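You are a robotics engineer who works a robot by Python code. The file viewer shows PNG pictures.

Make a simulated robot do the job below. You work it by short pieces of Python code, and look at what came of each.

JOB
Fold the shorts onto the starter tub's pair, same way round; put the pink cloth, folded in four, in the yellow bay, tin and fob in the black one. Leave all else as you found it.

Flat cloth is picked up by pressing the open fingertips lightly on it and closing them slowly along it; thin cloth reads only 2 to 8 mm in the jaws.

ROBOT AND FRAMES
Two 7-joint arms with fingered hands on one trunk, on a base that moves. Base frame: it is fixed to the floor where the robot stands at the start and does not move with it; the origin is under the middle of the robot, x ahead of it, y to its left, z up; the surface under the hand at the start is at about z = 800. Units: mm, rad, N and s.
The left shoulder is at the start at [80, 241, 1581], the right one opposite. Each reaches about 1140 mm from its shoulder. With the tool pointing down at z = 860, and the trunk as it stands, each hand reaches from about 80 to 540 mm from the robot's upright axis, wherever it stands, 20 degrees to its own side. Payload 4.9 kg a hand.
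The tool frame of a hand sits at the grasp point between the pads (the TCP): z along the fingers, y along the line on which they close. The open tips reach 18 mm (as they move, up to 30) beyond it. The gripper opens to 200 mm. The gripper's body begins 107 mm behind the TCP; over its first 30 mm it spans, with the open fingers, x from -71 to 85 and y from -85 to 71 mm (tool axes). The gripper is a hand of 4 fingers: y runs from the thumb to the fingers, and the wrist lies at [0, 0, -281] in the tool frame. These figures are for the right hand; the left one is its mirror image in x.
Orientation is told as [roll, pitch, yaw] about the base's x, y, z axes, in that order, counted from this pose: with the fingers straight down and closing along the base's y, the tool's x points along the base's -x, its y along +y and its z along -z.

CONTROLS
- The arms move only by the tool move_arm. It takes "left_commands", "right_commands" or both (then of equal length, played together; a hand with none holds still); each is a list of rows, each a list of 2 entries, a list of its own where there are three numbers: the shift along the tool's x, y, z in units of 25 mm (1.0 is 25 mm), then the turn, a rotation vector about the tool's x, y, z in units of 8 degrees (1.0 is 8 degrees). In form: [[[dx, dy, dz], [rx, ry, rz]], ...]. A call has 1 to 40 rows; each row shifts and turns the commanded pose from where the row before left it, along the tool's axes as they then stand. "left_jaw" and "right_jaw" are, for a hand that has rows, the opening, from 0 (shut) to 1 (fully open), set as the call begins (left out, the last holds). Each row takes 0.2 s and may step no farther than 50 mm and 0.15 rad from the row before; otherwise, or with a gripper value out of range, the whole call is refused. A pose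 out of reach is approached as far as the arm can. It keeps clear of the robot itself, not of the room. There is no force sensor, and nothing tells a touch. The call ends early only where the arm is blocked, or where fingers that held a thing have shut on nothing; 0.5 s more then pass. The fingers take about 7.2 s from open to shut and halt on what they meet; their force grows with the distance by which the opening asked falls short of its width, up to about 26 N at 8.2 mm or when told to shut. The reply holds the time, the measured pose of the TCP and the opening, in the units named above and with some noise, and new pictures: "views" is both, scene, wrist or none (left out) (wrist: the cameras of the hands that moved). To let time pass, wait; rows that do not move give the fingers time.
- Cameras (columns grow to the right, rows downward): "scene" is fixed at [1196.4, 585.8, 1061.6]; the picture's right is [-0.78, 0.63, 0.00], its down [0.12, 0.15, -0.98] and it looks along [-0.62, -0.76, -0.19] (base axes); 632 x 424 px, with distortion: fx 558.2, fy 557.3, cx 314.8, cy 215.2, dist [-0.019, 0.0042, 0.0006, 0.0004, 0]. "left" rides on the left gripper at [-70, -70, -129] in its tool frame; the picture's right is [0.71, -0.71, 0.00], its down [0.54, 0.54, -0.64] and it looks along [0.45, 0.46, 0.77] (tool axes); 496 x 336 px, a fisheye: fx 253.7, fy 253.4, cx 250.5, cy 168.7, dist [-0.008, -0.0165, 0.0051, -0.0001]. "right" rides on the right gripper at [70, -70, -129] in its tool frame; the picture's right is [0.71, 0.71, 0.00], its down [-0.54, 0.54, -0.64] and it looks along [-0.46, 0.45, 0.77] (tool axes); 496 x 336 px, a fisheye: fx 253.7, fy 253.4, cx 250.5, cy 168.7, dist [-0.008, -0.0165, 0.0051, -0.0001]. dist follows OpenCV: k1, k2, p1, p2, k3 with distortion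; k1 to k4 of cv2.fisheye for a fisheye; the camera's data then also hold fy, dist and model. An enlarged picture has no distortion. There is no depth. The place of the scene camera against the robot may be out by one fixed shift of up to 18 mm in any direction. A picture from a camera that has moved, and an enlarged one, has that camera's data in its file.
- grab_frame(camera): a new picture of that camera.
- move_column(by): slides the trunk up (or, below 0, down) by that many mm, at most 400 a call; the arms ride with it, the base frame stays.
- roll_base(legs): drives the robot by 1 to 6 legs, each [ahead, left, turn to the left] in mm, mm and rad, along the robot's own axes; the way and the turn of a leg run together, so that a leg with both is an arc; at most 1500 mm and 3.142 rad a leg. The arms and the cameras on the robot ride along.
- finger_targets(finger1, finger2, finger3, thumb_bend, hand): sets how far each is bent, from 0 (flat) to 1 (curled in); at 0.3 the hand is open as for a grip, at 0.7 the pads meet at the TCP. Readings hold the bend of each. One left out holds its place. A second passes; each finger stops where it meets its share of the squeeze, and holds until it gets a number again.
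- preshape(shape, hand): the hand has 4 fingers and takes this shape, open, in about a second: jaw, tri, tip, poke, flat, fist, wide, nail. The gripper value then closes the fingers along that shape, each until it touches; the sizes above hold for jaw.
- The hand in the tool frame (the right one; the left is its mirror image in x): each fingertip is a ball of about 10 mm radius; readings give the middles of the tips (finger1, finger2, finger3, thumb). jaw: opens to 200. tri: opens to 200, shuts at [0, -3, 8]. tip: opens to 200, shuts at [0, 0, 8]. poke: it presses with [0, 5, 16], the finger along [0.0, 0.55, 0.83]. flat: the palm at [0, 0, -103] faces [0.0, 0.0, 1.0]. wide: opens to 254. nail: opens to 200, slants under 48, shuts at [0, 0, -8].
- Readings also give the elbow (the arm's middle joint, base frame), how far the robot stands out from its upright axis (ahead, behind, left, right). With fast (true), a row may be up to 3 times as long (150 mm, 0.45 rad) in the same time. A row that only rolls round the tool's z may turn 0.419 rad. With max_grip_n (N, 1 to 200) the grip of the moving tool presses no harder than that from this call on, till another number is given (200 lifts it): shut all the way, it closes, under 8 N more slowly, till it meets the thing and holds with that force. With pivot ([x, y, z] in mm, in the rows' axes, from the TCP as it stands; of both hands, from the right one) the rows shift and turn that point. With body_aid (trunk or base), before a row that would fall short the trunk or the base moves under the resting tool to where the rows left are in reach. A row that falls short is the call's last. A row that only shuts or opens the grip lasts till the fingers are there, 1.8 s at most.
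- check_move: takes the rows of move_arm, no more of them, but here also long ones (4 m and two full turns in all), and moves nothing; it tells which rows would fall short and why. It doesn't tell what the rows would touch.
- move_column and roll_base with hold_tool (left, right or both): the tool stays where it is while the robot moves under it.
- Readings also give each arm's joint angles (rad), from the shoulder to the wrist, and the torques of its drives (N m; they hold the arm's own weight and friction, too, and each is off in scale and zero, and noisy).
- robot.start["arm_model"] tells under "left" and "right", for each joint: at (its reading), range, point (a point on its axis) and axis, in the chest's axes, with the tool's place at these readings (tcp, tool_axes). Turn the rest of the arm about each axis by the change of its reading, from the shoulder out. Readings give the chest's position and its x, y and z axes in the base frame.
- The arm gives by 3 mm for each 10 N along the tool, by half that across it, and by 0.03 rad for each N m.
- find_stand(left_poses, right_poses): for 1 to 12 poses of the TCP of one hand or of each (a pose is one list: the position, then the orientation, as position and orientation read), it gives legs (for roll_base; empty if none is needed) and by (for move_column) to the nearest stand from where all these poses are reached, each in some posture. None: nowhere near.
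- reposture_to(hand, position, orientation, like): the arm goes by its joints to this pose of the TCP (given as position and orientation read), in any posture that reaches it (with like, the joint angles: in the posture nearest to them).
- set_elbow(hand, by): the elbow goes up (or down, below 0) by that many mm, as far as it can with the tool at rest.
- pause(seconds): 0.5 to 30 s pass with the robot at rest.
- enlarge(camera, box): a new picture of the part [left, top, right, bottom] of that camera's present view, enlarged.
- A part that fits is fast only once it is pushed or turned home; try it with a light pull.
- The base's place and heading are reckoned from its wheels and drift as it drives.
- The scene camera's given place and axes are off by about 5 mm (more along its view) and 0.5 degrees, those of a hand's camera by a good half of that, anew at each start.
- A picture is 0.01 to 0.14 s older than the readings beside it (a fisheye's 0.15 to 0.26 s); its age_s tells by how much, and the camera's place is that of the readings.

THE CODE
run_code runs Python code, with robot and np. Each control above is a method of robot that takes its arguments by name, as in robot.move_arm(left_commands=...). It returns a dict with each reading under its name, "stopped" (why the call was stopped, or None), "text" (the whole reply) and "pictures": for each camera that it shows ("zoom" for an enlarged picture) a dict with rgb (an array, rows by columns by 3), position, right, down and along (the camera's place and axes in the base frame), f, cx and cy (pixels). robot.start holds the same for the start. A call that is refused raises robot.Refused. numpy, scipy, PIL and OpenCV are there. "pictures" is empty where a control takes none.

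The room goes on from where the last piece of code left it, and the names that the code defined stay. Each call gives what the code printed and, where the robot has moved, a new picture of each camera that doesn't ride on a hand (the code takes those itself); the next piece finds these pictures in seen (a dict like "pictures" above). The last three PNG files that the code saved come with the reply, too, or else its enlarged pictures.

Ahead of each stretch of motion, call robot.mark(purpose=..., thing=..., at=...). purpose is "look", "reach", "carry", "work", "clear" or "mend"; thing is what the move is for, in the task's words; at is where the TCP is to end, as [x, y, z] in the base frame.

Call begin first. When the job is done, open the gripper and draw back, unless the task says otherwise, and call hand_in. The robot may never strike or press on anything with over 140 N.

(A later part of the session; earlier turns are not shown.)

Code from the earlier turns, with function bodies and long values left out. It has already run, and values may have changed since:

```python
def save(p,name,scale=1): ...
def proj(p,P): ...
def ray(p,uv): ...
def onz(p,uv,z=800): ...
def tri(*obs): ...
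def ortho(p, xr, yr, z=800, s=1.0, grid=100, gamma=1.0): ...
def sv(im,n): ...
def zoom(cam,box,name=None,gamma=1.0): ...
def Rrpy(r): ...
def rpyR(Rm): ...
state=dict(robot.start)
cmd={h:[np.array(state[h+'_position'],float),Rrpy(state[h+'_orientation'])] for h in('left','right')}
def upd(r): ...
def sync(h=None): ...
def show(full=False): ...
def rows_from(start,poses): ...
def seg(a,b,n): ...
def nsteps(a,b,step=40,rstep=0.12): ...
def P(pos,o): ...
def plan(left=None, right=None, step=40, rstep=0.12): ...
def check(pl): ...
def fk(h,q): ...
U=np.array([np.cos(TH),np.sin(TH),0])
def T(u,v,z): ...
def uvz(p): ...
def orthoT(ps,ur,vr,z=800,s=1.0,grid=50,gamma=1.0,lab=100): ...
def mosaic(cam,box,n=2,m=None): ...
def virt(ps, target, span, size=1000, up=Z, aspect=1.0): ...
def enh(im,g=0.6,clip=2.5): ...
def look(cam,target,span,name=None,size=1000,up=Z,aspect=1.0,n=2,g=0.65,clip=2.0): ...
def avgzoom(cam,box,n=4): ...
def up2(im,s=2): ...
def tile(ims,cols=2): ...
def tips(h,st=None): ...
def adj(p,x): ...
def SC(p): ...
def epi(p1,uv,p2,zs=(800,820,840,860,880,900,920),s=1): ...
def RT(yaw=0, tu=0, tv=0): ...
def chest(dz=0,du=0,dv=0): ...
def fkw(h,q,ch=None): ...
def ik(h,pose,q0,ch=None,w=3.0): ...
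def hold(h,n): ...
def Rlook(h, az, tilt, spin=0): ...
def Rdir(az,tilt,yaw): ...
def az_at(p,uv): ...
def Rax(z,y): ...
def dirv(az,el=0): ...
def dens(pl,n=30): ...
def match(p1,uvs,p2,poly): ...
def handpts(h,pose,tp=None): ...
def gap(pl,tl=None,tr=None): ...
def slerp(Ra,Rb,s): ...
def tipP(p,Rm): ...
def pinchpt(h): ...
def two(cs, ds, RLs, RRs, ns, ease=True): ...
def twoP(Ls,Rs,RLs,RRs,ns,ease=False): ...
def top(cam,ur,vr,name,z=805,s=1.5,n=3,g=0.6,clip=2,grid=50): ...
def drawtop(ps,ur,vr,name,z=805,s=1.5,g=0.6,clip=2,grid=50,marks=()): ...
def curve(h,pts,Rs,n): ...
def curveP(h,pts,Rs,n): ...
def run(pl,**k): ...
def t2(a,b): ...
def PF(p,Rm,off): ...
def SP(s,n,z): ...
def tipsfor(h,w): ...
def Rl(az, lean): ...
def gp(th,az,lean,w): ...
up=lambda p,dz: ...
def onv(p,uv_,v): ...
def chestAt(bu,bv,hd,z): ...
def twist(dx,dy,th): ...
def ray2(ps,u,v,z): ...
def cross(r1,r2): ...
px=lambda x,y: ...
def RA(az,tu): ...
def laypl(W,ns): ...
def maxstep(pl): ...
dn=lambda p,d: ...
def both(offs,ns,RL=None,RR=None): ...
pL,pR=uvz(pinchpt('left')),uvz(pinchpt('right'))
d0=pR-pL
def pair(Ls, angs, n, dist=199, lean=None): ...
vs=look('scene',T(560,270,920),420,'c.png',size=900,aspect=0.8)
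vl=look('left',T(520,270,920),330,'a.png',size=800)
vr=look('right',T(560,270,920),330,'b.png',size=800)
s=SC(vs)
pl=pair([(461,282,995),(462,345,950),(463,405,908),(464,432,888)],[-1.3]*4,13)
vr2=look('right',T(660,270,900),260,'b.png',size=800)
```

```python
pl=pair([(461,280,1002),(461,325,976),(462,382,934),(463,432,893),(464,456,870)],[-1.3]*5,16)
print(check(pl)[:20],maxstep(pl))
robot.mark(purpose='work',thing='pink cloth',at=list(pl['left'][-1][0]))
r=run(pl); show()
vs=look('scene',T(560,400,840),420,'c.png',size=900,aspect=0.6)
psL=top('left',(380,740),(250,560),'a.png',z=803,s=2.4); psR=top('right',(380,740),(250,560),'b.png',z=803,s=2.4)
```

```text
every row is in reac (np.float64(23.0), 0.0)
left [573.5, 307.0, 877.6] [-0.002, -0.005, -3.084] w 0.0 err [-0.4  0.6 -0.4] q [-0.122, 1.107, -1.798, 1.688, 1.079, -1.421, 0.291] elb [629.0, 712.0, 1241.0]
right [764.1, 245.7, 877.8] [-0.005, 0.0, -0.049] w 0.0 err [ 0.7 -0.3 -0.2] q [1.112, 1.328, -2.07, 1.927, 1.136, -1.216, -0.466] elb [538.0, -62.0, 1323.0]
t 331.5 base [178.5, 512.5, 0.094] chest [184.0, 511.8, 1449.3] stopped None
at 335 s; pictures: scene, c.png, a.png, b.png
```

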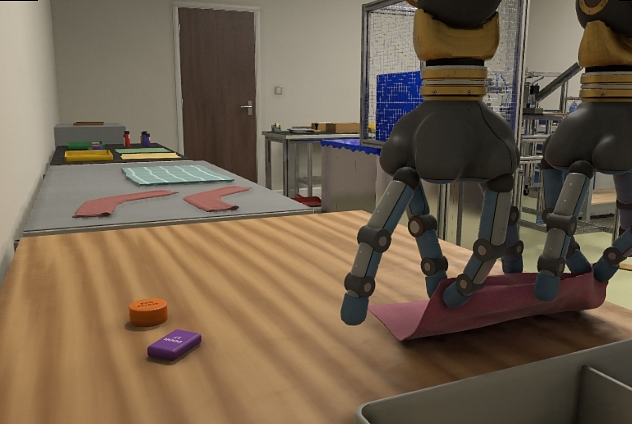

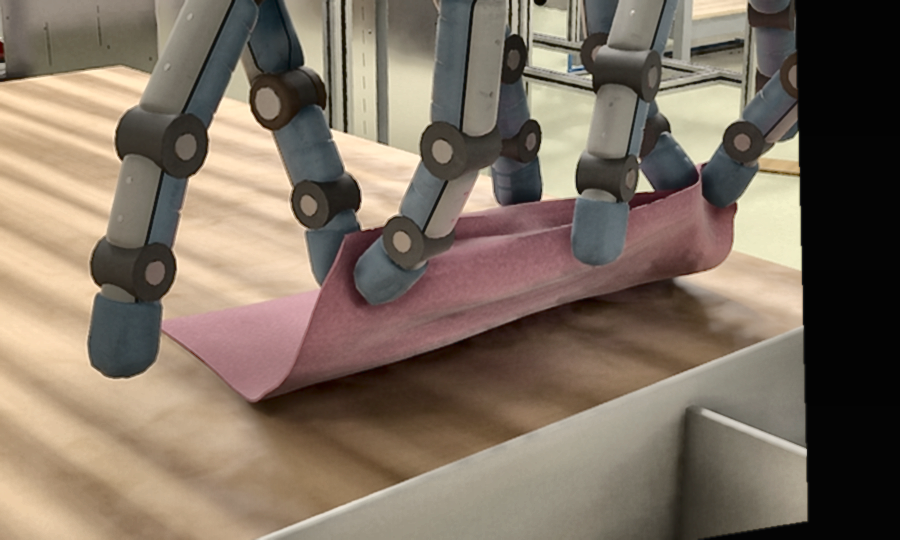

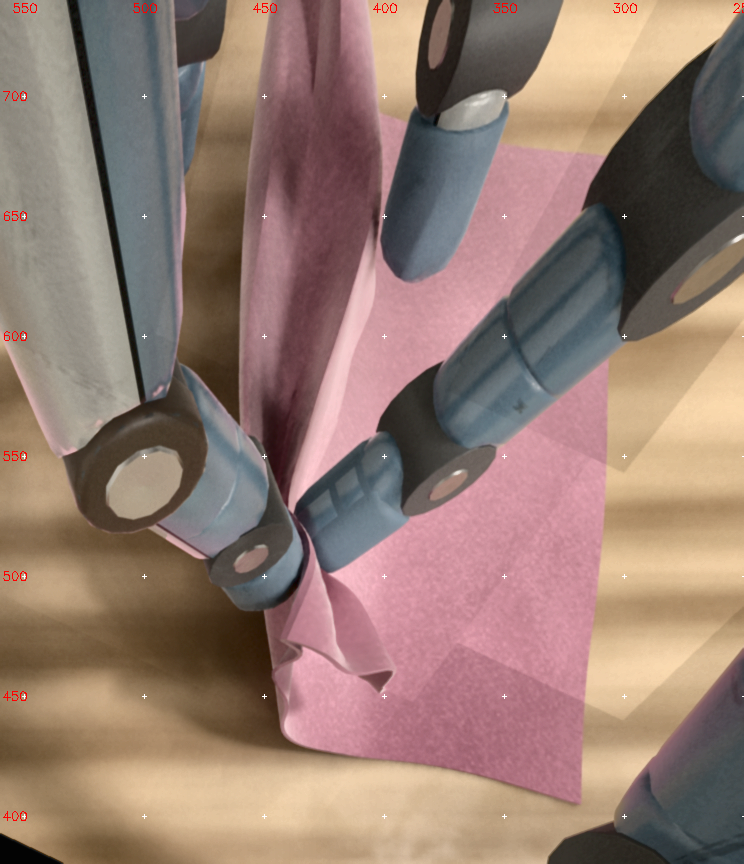

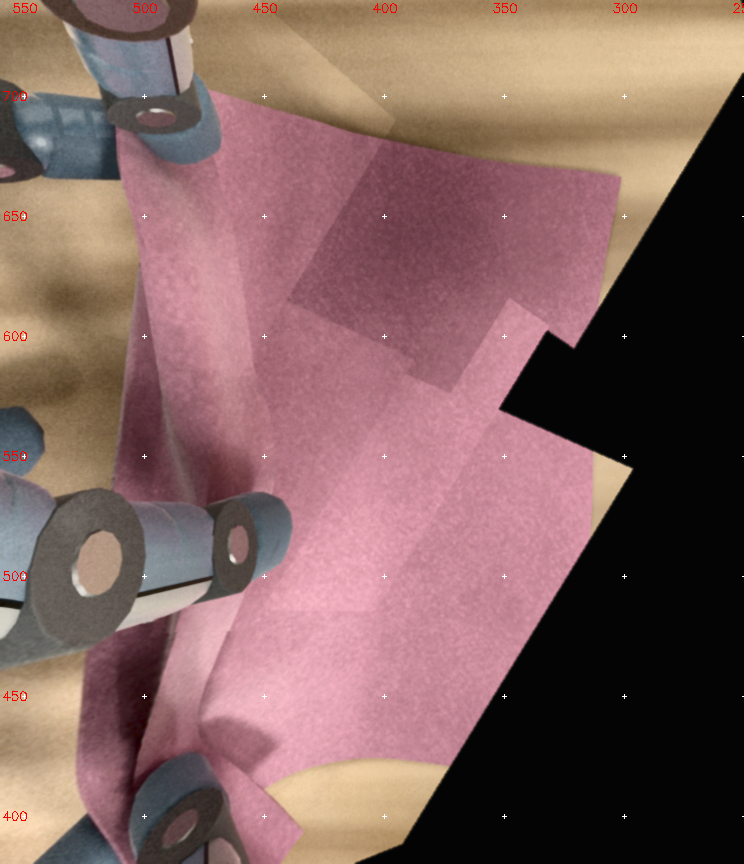

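```python
pl=pair([(459,436,863),(452,406,843),(447,384,817)],[-2.3,-3.5,-4.2],9)
print(check(pl)[:20],maxstep(pl))
robot.mark(purpose='work',thing='pink cloth',at=list(pl['left'][-1][0]))
r=run(pl); show(True)
vs=look('scene',T(550,380,820),380,'c.png',size=1000,aspect=0.5)
psL=top('left',(380,720),(260,500),'a.png',z=806,s=2.6); psR=top('right',(380,720),(260,500),'b.png',z=806,s=2.6)
```

```text
every row is in reac (np.float64(13.9), 0.007)
left [536.8, 243.1, 824.6] [0.002, -0.007, -3.128] w 0.0 err [-0.4  0.9 -0.4] q [-0.312, 1.042, -1.778, 1.491, 1.047, -1.346, 0.264] elb [598.0, 642.0, 1218.0]
   tips [[-115.5, 0.1, 5.9], [5.1, 8.7, 8.8], [115.3, 0.2, 7.0], [0.5, -9.4, 8.0]] tq [1.27, 27.27, 10.17, 4.53, 0.55, 0.29, 0.04]
right [723.5, 172.2, 824.6] [-0.002, 0.0, -0.092] w 0.0 err [-0.   0.1 -0.4] q [1.267, 1.302, -2.192, 1.904, 1.059, -1.114, -0.532] elb [478.0, -95.0, 1309.0]
   tips [[116.2, 0.4, 5.5], [-0.2, 14.5, 10.1], [-115.2, 0.2, 6.8], [-0.1, -4.4, 10.1]] tq [-1.31, 26.02, 10.29, 5.15, -0.26, -0.15, 0.05]
t 340.0 base [178.5, 512.5, 0.094] chest [183.3, 510.7, 1451.1] stopped None
at 340 s; pictures: scene, c.png, a.png, b.png
```

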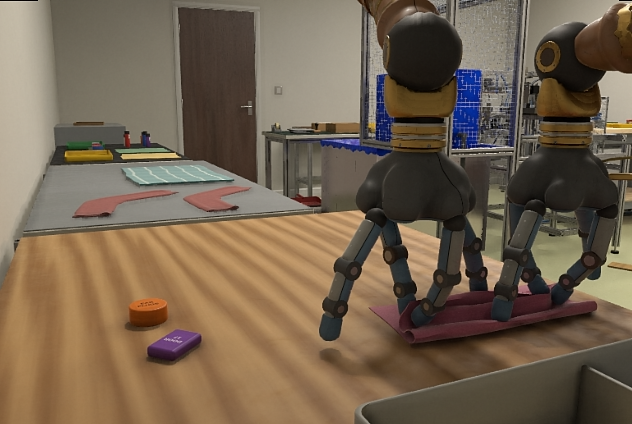

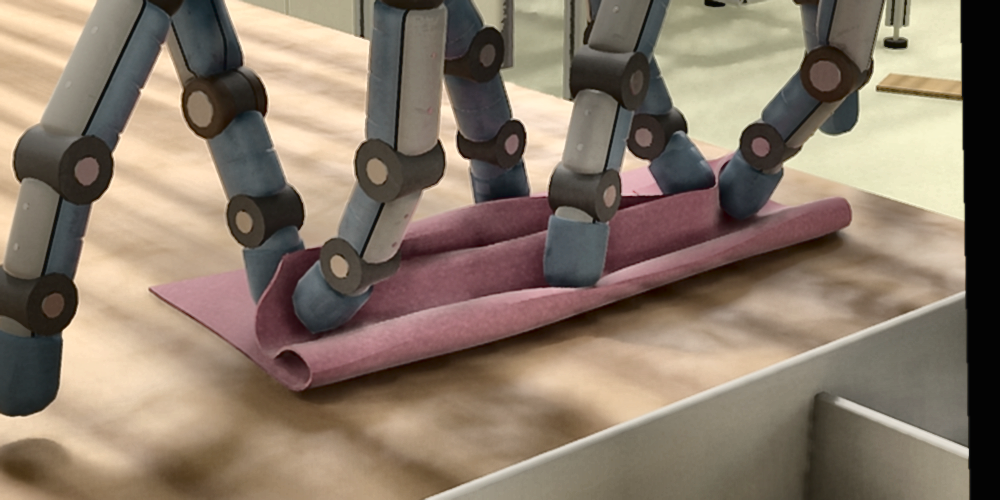

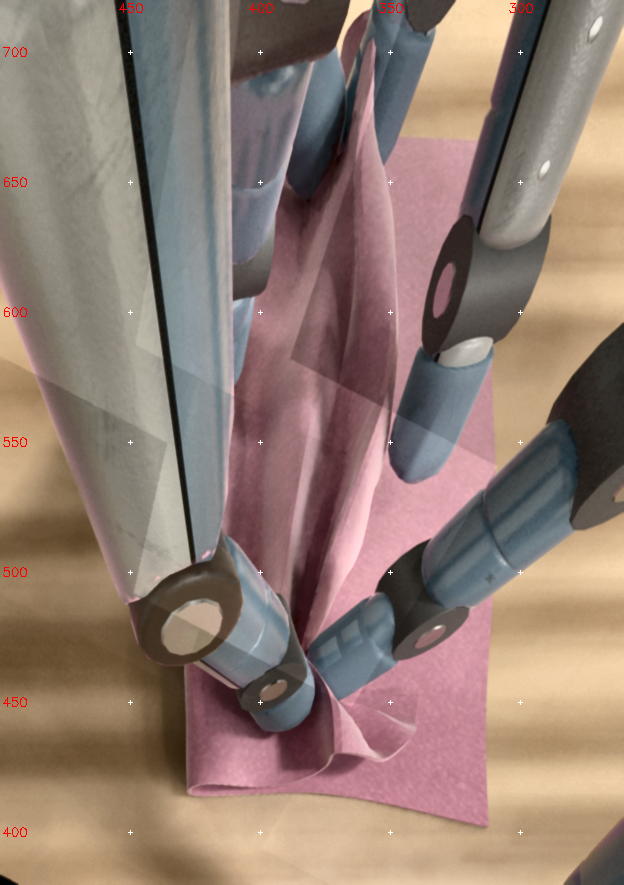

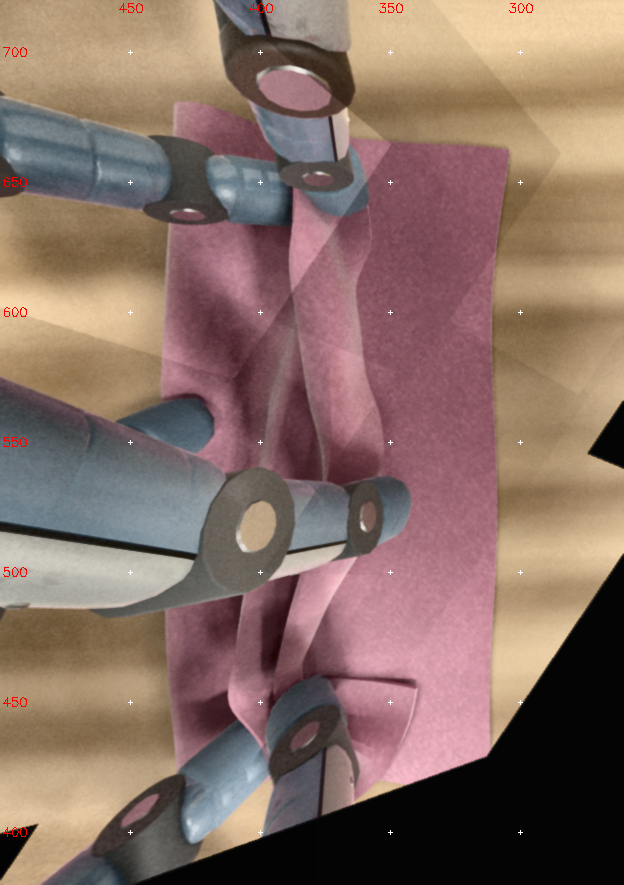

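```python
RL_,RR_=cmd['left'][1],cmd['right'][1]
iL=uvz(cmd['left'][0]+RL_@np.array([0,-10,8])); iR=uvz(cmd['right'][0]+RR_@np.array([0,12,8])); iL[2]=iR[2]=813.5
print(np.round(iL),np.round(iR))
A_L,A_R=PF(iL,RL_,(0,-11,8)),PF(iR,RR_,(0,13,8))
B_L,B_R=PF(iL,RL_,(0,-39,8)),PF(iR,RR_,(0,39,8))
pl={'left':[A_L]+seg(A_L,B_L,10),'right':[A_R]+seg(A_R,B_R,10)}
print(gap({'left':[B_L],'right':[B_R]},tipsfor('left',58),tipsfor('right',58)))
robot.mark(purpose='clear',thing='pink cloth',at=list(B_L[0]))
r=run(pl,lj=0.29,rj=0.29); show(True)
vs=look('scene',T(550,380,820),380,'c.png',size=1000,aspect=0.5)
psL=top('left',(380,720),(260,500),'a.png',z=806,s=2.6); psR=top('right',(380,720),(260,500),'b.png',z=806,s=2.6)
```

```text
[444. 394. 814.] [643. 381. 814.]
[12]
left [537.2, 214.1, 821.5] [0.003, -0.007, -3.128] w 59.3 err [-0.4  0.9  0. ] q [-0.389, 1.037, -1.735, 1.398, 1.061, -1.335, 0.236] elb [588.0, 614.0, 1218.0]
   tips [[-146.2, -0.1, -13.6], [0.5, 38.5, 7.9], [145.3, -0.1, -13.2], [-0.5, -39.3, 7.5]] tq [0.56, 28.87, 10.72, 4.7, 0.37, 0.39, -0.05]
right [721.5, 145.3, 821.0] [-0.003, 0.0, -0.092] w 57.7 err [ 0.4  0.  -0.5] q [1.304, 1.316, -2.204, 1.885, 1.072, -1.089, -0.586] elb [464.0, -104.0, 1315.0]
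   tips [[146.1, -0.9, -12.5], [0.3, 39.1, 7.4], [-145.2, -0.3, -12.0], [0.0, -39.3, 8.4]] tq [0.29, 24.99, 10.22, 5.23, -0.15, -0.28, 0.18]
t 342.7 base [178.5, 512.5, 0.094] chest [183.3, 510.7, 1451.1] stopped None
at 343 s; pictures: scene, c.png, a.png, b.png
```

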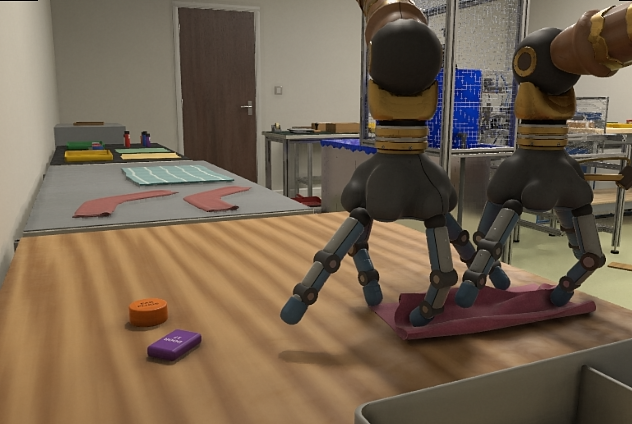

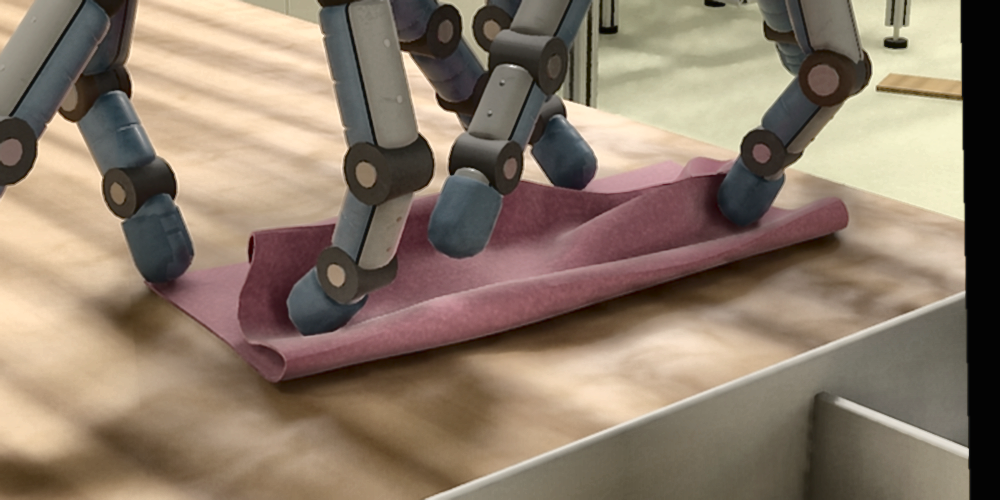

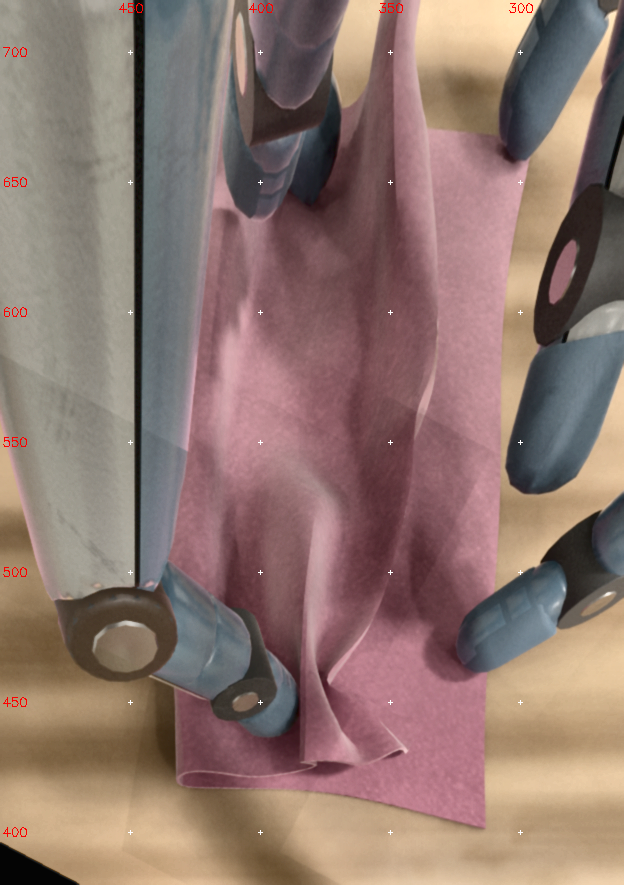

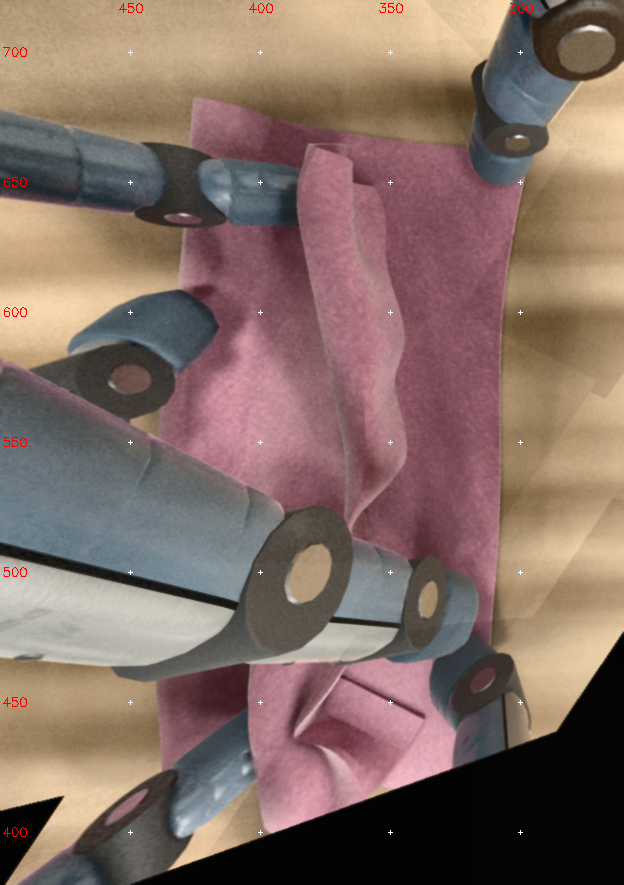

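```python
v1=look('left',T(450,365,815),150,'a.png',size=900,up=U,aspect=0.9)
v2=look('right',T(620,360,815),170,'b.png',size=900,aspect=0.8)
v3=look('scene',T(650,370,820),150,'c.png',size=900,aspect=0.6,n=1)
print(np.round(uvz(v1['position'])),np.round(uvz(v2['position'])))
```

```text
[369. 404. 951.] [595. 262. 950.]
at 343 s; pictures: a.png, b.png, c.png
```

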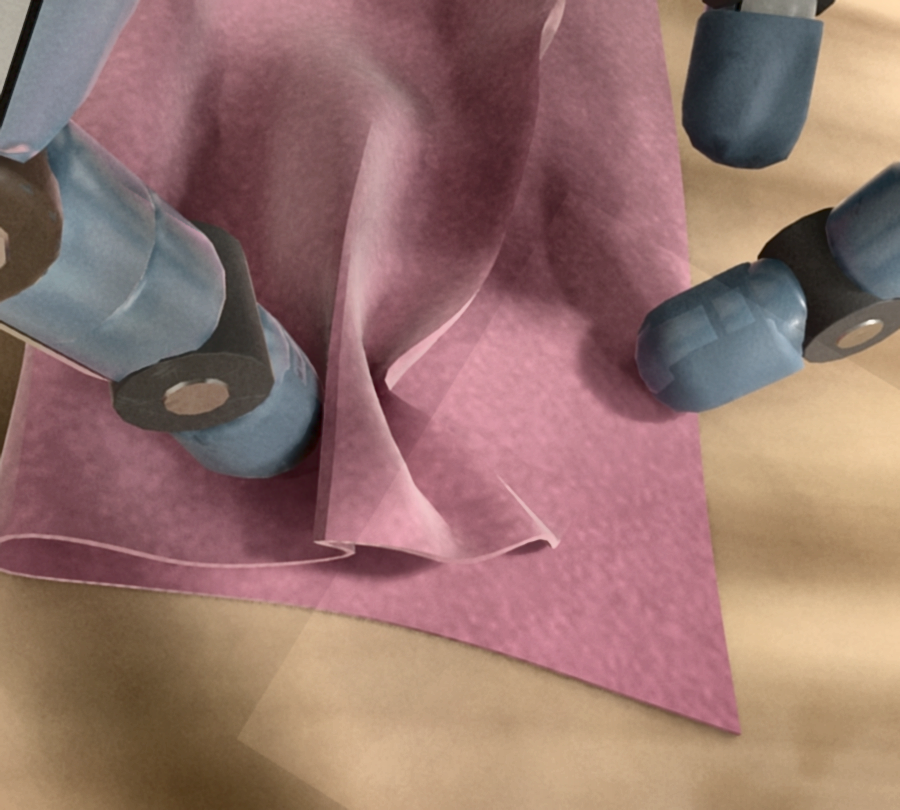

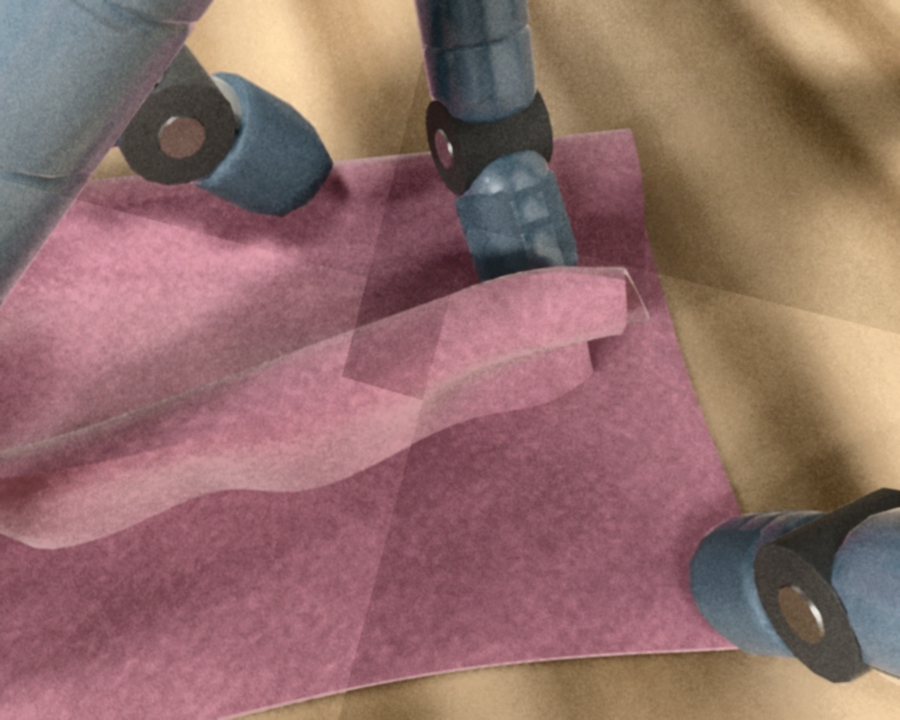

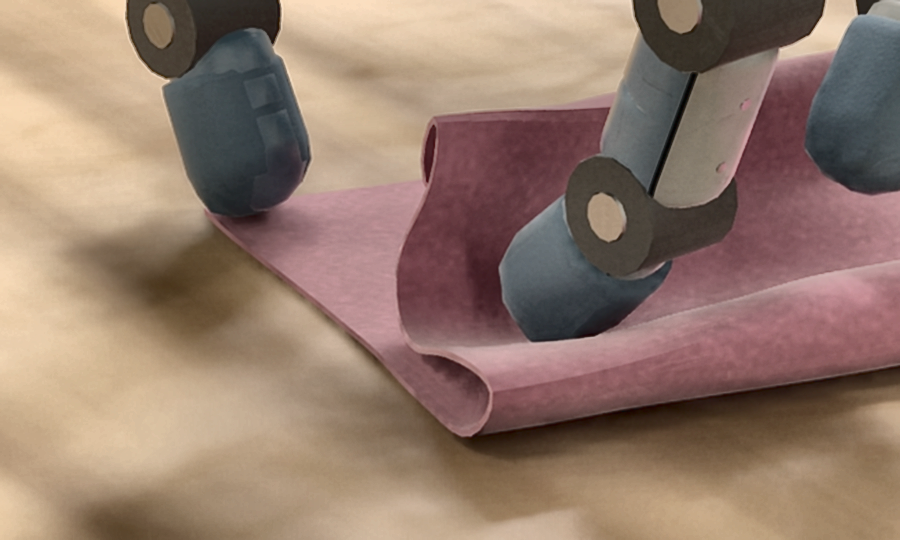

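```python
s3=SC(v3)
print('apex far',t2((s3,(435,118)),(v2,(625,272))))
print('hook knee',t2((s3,(425,183)),(v2,(626,333))))
print('fold far end',t2((s3,(490,385)),(v2,(630,130))))
print('corner guess',[np.round(uvz(onz(v2,(592,372),z))) for z in (808,815,822)])
v4=look('right',T(450,365,815),150,'a.png',size=900,aspect=0.8)
v5=look('left',T(630,360,820),170,'b.png',size=900,aspect=0.8)
```

```text
apex far (array([650., 358., 833.]), array([0.9, 0.9]))
hook knee (array([651., 354., 821.]), array([1.5, 1.5]))
fold far end (array([678., 418., 813.]), array([1.3, 1.3]))
corner guess [array([648., 355., 808.]), array([645., 351., 815.]), array([642., 346., 822.])]
at 343 s; pictures: a.png, b.png
```

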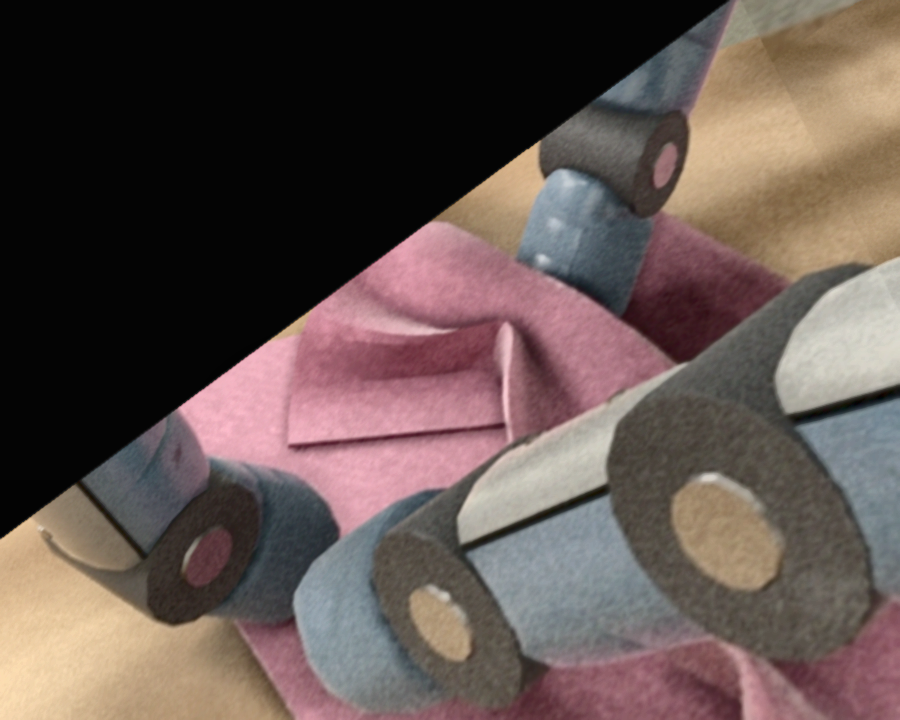

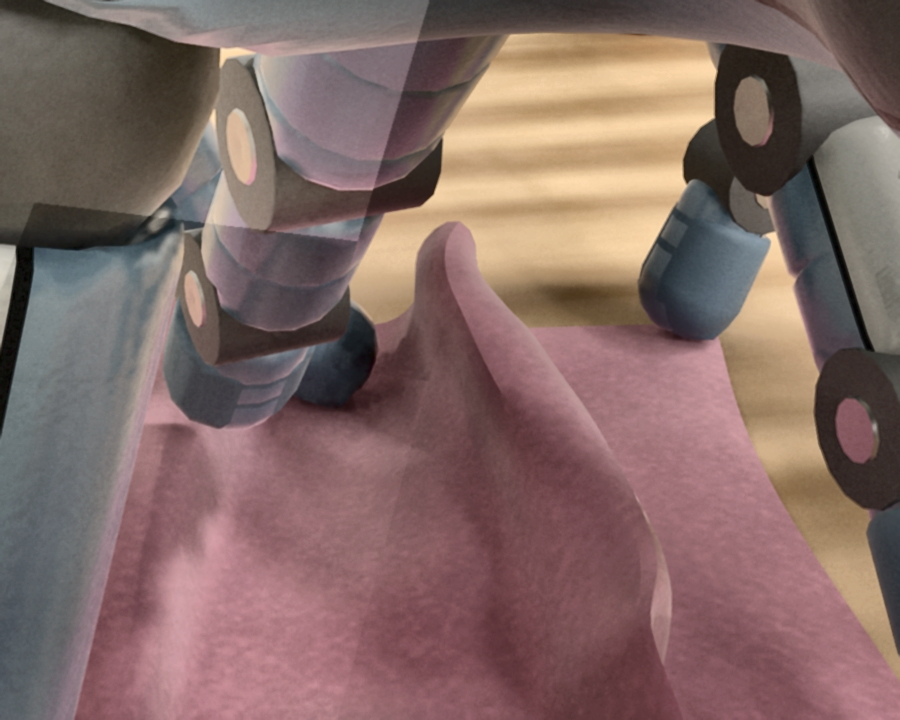

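```python
RR_=cmd['right'][1]
anc=np.array([633,402,812.8])
S0=PF(anc,RR_,(0,23,8)); S1=PF(anc,RR_,(0,50,8))
print([np.round(uvz(S0[0]+RR_@t)) for t in tipsfor('right',26)],[np.round(uvz(S1[0]+RR_@t)) for t in tipsfor('right',80)])
c0=uvz(cmd['right'][0]); c1=uvz(S0[0])
path=curve('right',[(c0[0],c0[1]+3,850),(c1[0],c1[1]-8,866),(c1[0],c1[1],848)],[RR_]*3,8)+seg(up(S0,27),S0,4)
pl={'right':path}; print(check(pl)[:20],gap(pl),gap(pl,None,tipsfor('right',26)),gap({'right':[S1]},None,tipsfor('right',80)))
```

```text
[array([494., 351., 834.]), array([633., 402., 813.]), array([781., 408., 834.]), array([642., 357., 813.])] [array([499., 325., 834.]), array([633., 402., 813.]), array([786., 381., 834.]), array([652., 304., 813.])]
every row is in reac [12, 12, 11, 11, 3, -3, -5, -5, -7, -8, -6, -4] [12, 12, 11, 11, 2, -4, -6, -6, -8, -8, -6, -5] [6]
at 343 s; pictures: scene
```

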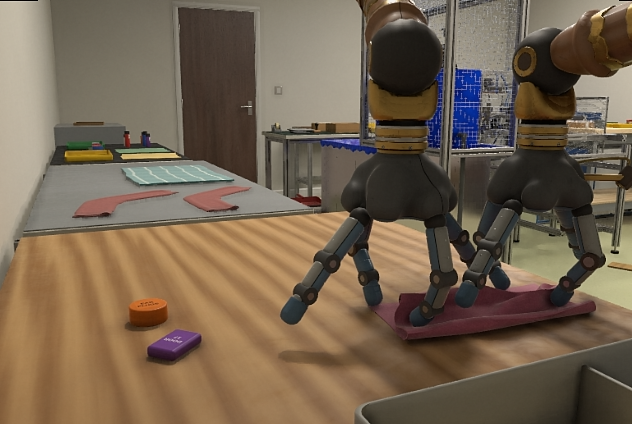

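```python
cl=uvz(cmd['left'][0]); RL_=cmd['left'][1]
pathL=curve('left',[(cl[0]-4,cl[1]+2,858),(420,385,892),(405,400,905)],[RL_]*3,8); pathL+=[pathL[-1]]*4
pl={'left':pathL,'right':path}; c=check(pl); g_=gap(pl,None,tipsfor('right',40)); print(c[:20],g_,gap({'left':[pathL[-1]],'right':[S1]},None,tipsfor('right',80)))
if c.startswith('every') and min(g_)>6:
    robot.mark(purpose='work',thing='pink cloth',at=list(S0[0]))
    r=run(pl,rj=0.13,lj=0.25); show()
    v2=look('right',T(630,360,812),170,'b.png',size=900,aspect=0.8)
    v3=look('scene',T(650,370,815),150,'c.png',size=900,aspect=0.6,n=1)
```

```text
every row is in reac [12, 13, 18, 25, 34, 42, 46, 47, 44, 41, 38, 35] [55]
left [501.2, 270.1, 904.8] [0.003, -0.007, -3.128] w 49.1 err [-0.3  0.7 -0.2] q [-0.239, 1.107, -1.763, 1.751, 1.079, -1.477, 0.403] elb [621.0, 666.0, 1243.0]
right [719.4, 183.9, 821.9] [-0.005, -0.002, -0.092] w 27.3 err [ 0.8 -0.1  1.1] q [1.253, 1.293, -2.197, 1.916, 1.04, -1.121, -0.501] elb [482.0, -91.0, 1305.0]
t 345.8 base [178.5, 512.6, 0.094] chest [183.0, 511.6, 1450.4] stopped None
at 346 s; pictures: scene, b.png, c.png
```

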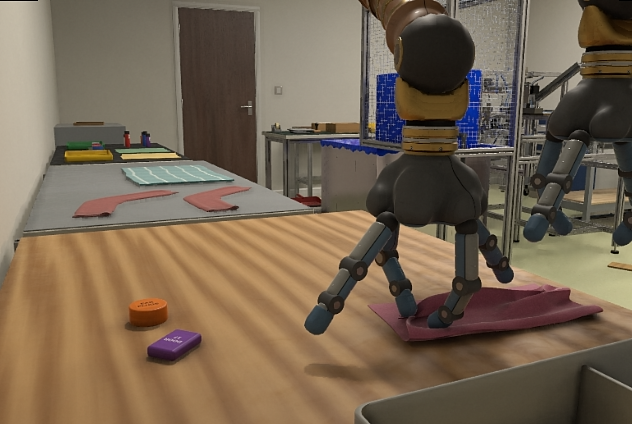

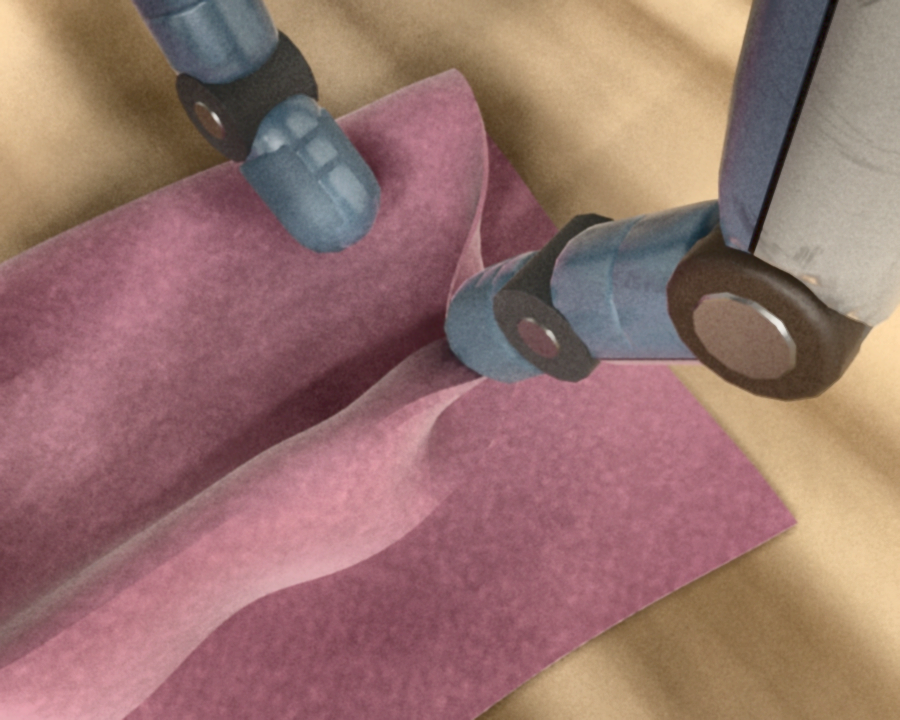

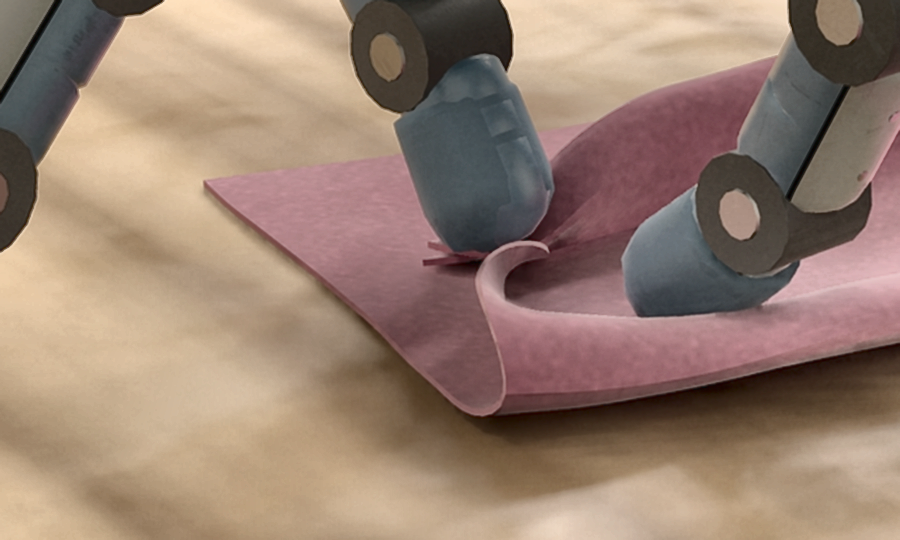

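```python
S1=PF(anc+[0,0,-0.5],RR_,(0,49,8))
pl={'right':seg(cmd['right'],S1,10)}
robot.mark(purpose='work',thing='pink cloth',at=list(S1[0]))
r=run(pl,rj=0.39); show(True)
v2=look('right',T(630,350,812),170,'b.png',size=900,aspect=0.8)
v3=look('scene',T(650,360,815),170,'c.png',size=900,aspect=0.6,n=1)
psL=top('left',(380,720),(260,500),'a.png',z=806,s=2.6)
```

```text
left [501.3, 270.1, 904.8] [0.003, -0.007, -3.128] w 49.1 err [-0.2  0.7 -0.2] q [-0.239, 1.107, -1.763, 1.751, 1.079, -1.477, 0.403] elb [621.0, 666.0, 1243.0]
   tips [[-144.6, 0.2, -11.3], [-0.1, 34.0, 7.4], [143.8, -0.6, -11.5], [-0.3, -35.3, 8.2]] tq [0.11, 26.52, 11.35, 4.55, 0.47, 0.26, 0.07]
right [716.7, 158.1, 820.9] [-0.005, 0.0, -0.092] w 75.4 err [ 0.5 -0.   0.6] q [1.293, 1.311, -2.208, 1.906, 1.054, -1.098, -0.552] elb [468.0, -101.0, 1312.0]
   tips [[146.1, -0.9, -12.5], [0.1, 47.6, 8.3], [-145.8, 0.1, -13.0], [-0.8, -47.1, 8.0]] tq [0.4, 25.32, 10.02, 4.88, 0.0, 0.0, 0.04]
t 348.3 base [178.5, 512.6, 0.094] chest [183.3, 511.4, 1450.4] stopped None
at 348 s; pictures: scene, b.png, c.png, a.png
```

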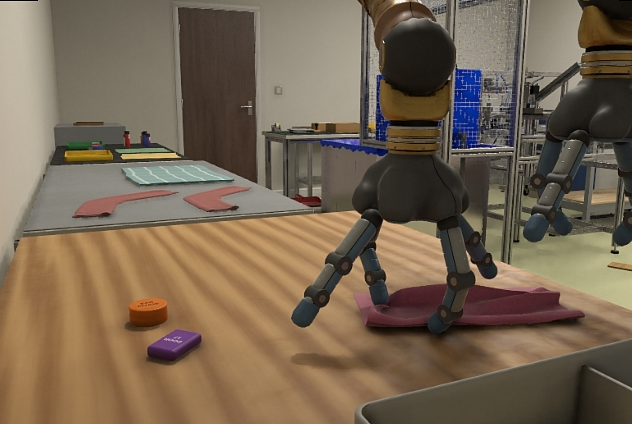

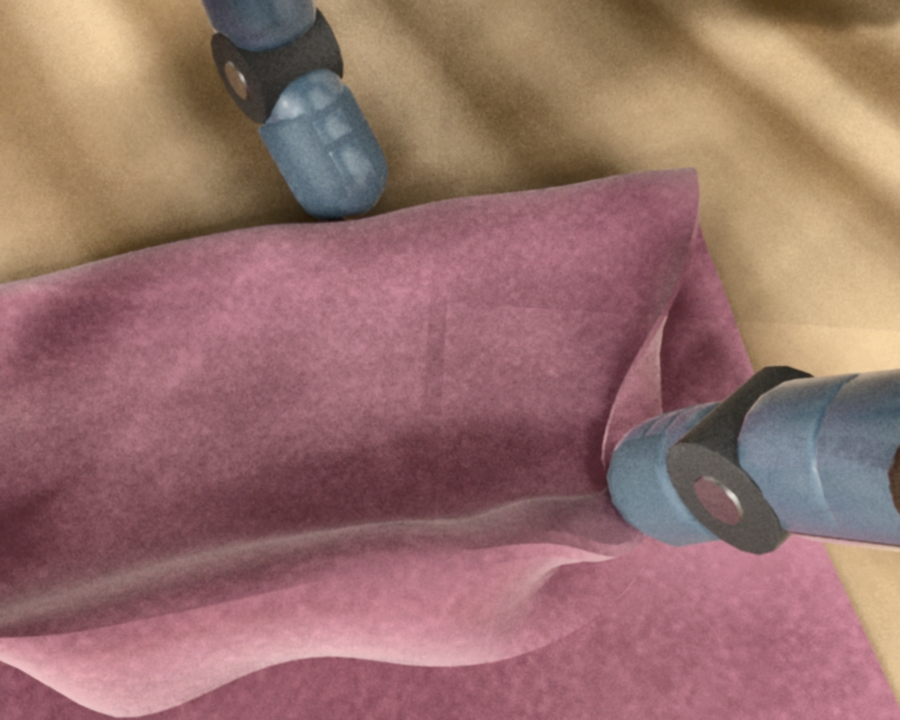

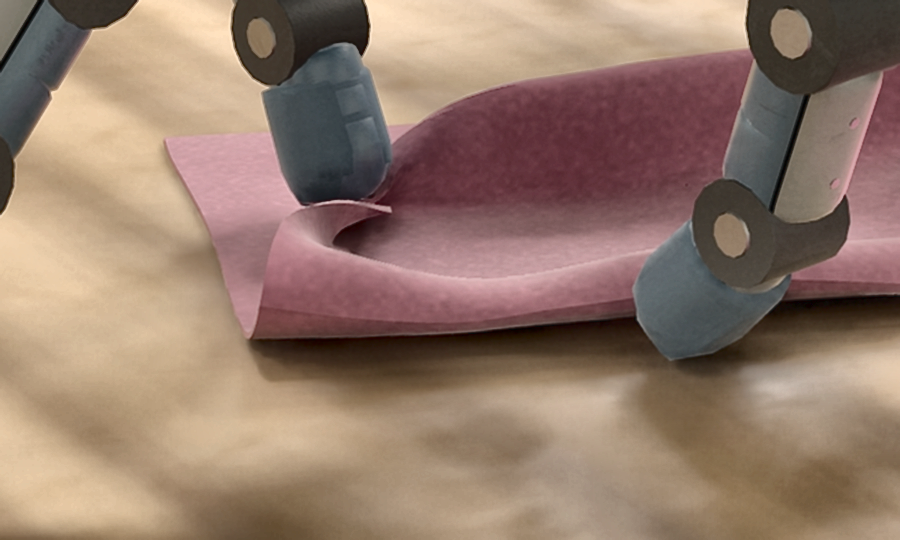

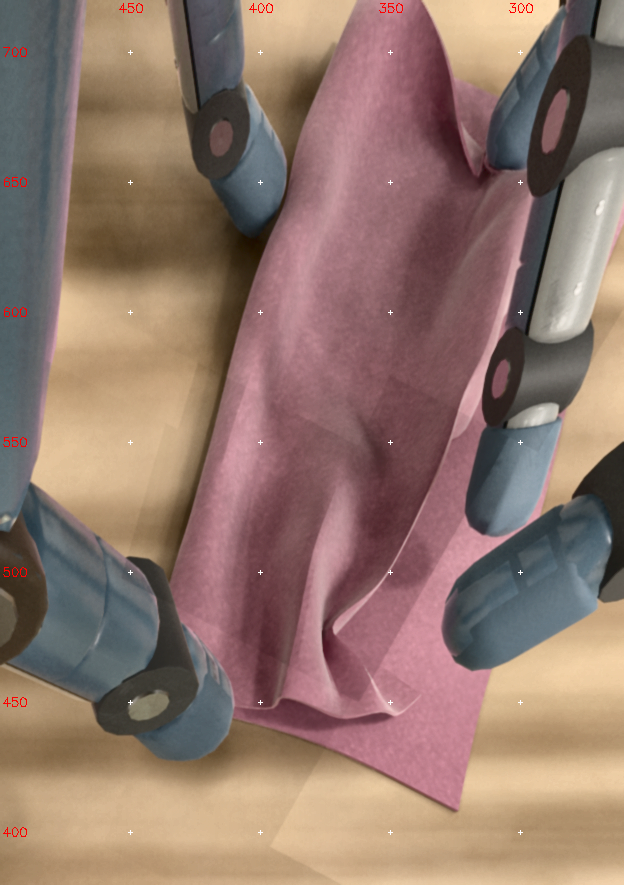

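```python
s3=SC(v3)
print('bottom far corner',np.round(uvz(onz(s3,(167,141),802))),'fold far end',t2((s3,(252,335)),(v2,(697,200))))
psR=top('right',(400,720),(220,460),'a.png',z=804,s=2.8)
print([np.round(uvz(p),1) for p in tips('right')])
```

```text
bottom far corner [660. 258. 802.] fold far end (array([700., 365., 805.]), array([1.8, 1.8]))
[array([499.7, 325. , 833.4]), array([633.6, 400.7, 812.4]), array([785.9, 382.3, 833.9]), array([652.8, 307.9, 813.1])]
at 348 s; pictures: a.png
```

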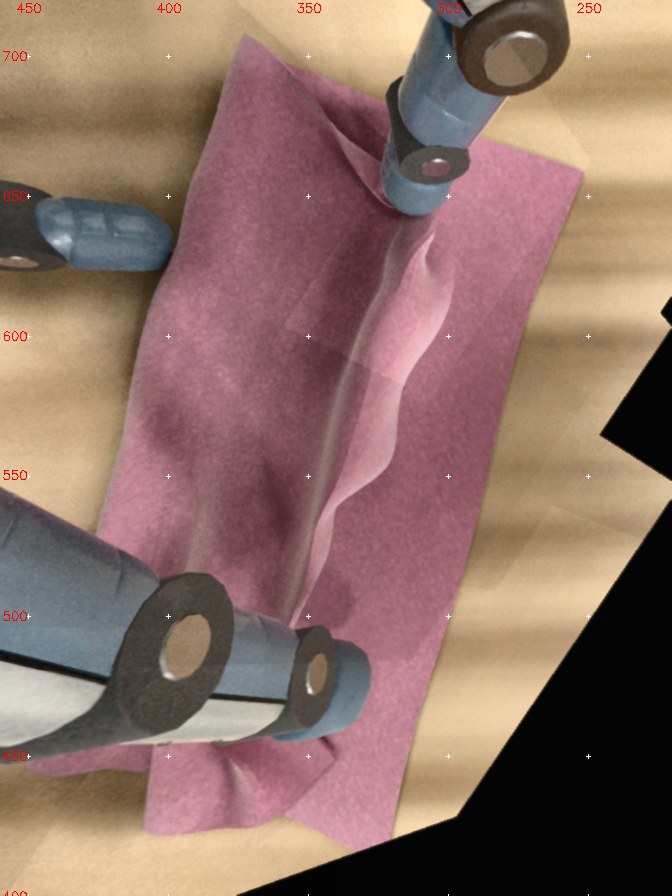

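```python
thp=np.array([652.8,307.9,812.6]); azR=uvz(RR_[:,1]); azR=np.degrees(np.arctan2(azR[1],azR[0])); print(azR)
def Rtilt(yaw,t):  # t>0: fingers point toward the tool's +y side, which lifts finger2
    a=np.radians(yaw+90); return RT(yaw,t*np.cos(a),t*np.sin(a))
yR=azR-90
A=PF(thp,Rtilt(yR,13),(-0.8,-47.1,8)); print([np.round(uvz(A[0]+A[1]@np.array(t))) for t in state['right_fingertips']])
robot.mark(purpose='work',thing='pink cloth',at=list(A[0]))
r=run(plan(right=[A],rstep=0.09))
r=robot.finger_targets(hand='right',finger2=0.70); upd(r); print(state['right_fingertips'])
B=PF(thp+[0,0,-2.0],Rtilt(yR,-1.6),(-0.8,-47.1,8)); print([np.round(uvz(B[0]+B[1]@np.array(t)),1) for t in state['right_fingertips']])
r=run({'right':seg(cmd['right'],B,4)}); show(True); print([np.round(uvz(p),1) for p in tips('right')])
v3=look('scene',T(650,330,815),170,'c.png',size=900,aspect=0.6,n=1)
v2=look('right',T(640,330,812),170,'b.png',size=900,aspect=0.8)
```

```text
101.30993247402021
[array([501., 319., 843.]), array([634., 398., 834.]), array([787., 377., 844.]), array([653., 308., 813.])]
[[146.1, -0.9, -12.5], [0.3, 26.1, 12.2], [-145.8, 0.1, -13.0], [0.0, -48.7, 8.7]]
[array([499.6, 324.9, 829.8]), array([637.4, 379.3, 804.4]), array([785.6, 383.2, 830.3]), array([652.3, 306.2, 809.9])]
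left [501.4, 270.5, 904.8] [0.003, -0.007, -3.128] w 49.1 err [-0.1  1.1 -0.2] q [-0.239, 1.107, -1.763, 1.749, 1.079, -1.477, 0.403] elb [621.0, 666.0, 1243.0]
   tips [[-144.6, 0.2, -11.3], [-0.1, 34.0, 7.4], [143.8, -0.6, -11.5], [-0.3, -35.3, 8.2]] tq [0.32, 26.17, 10.88, 4.18, 0.54, 0.31, 0.06]
right [717.1, 159.6, 819.5] [-0.03, 0.002, -0.092] w 139.9 err [0.5 1.4 2.2] q [1.269, 1.316, -2.217, 1.902, 1.045, -1.11, -0.524] elb [477.0, -97.0, 1314.0]
   tips [[146.1, -0.9, -12.5], [0.0, 8.0, 6.7], [-145.8, 0.1, -13.0], [0.0, -48.7, 8.7]] tq [0.95, 23.82, 7.24, 2.59, -0.4, -0.77, 0.1]
t 352.0 base [178.5, 512.6, 0.094] chest [183.2, 512.4, 1450.9] stopped None
[array([499.6, 326.9, 832.3]), array([641.3, 363.2, 812.6]), array([785.9, 384.2, 832.2]), array([652.3, 307.6, 812.3])]
at 352 s; pictures: scene, c.png, b.png
```

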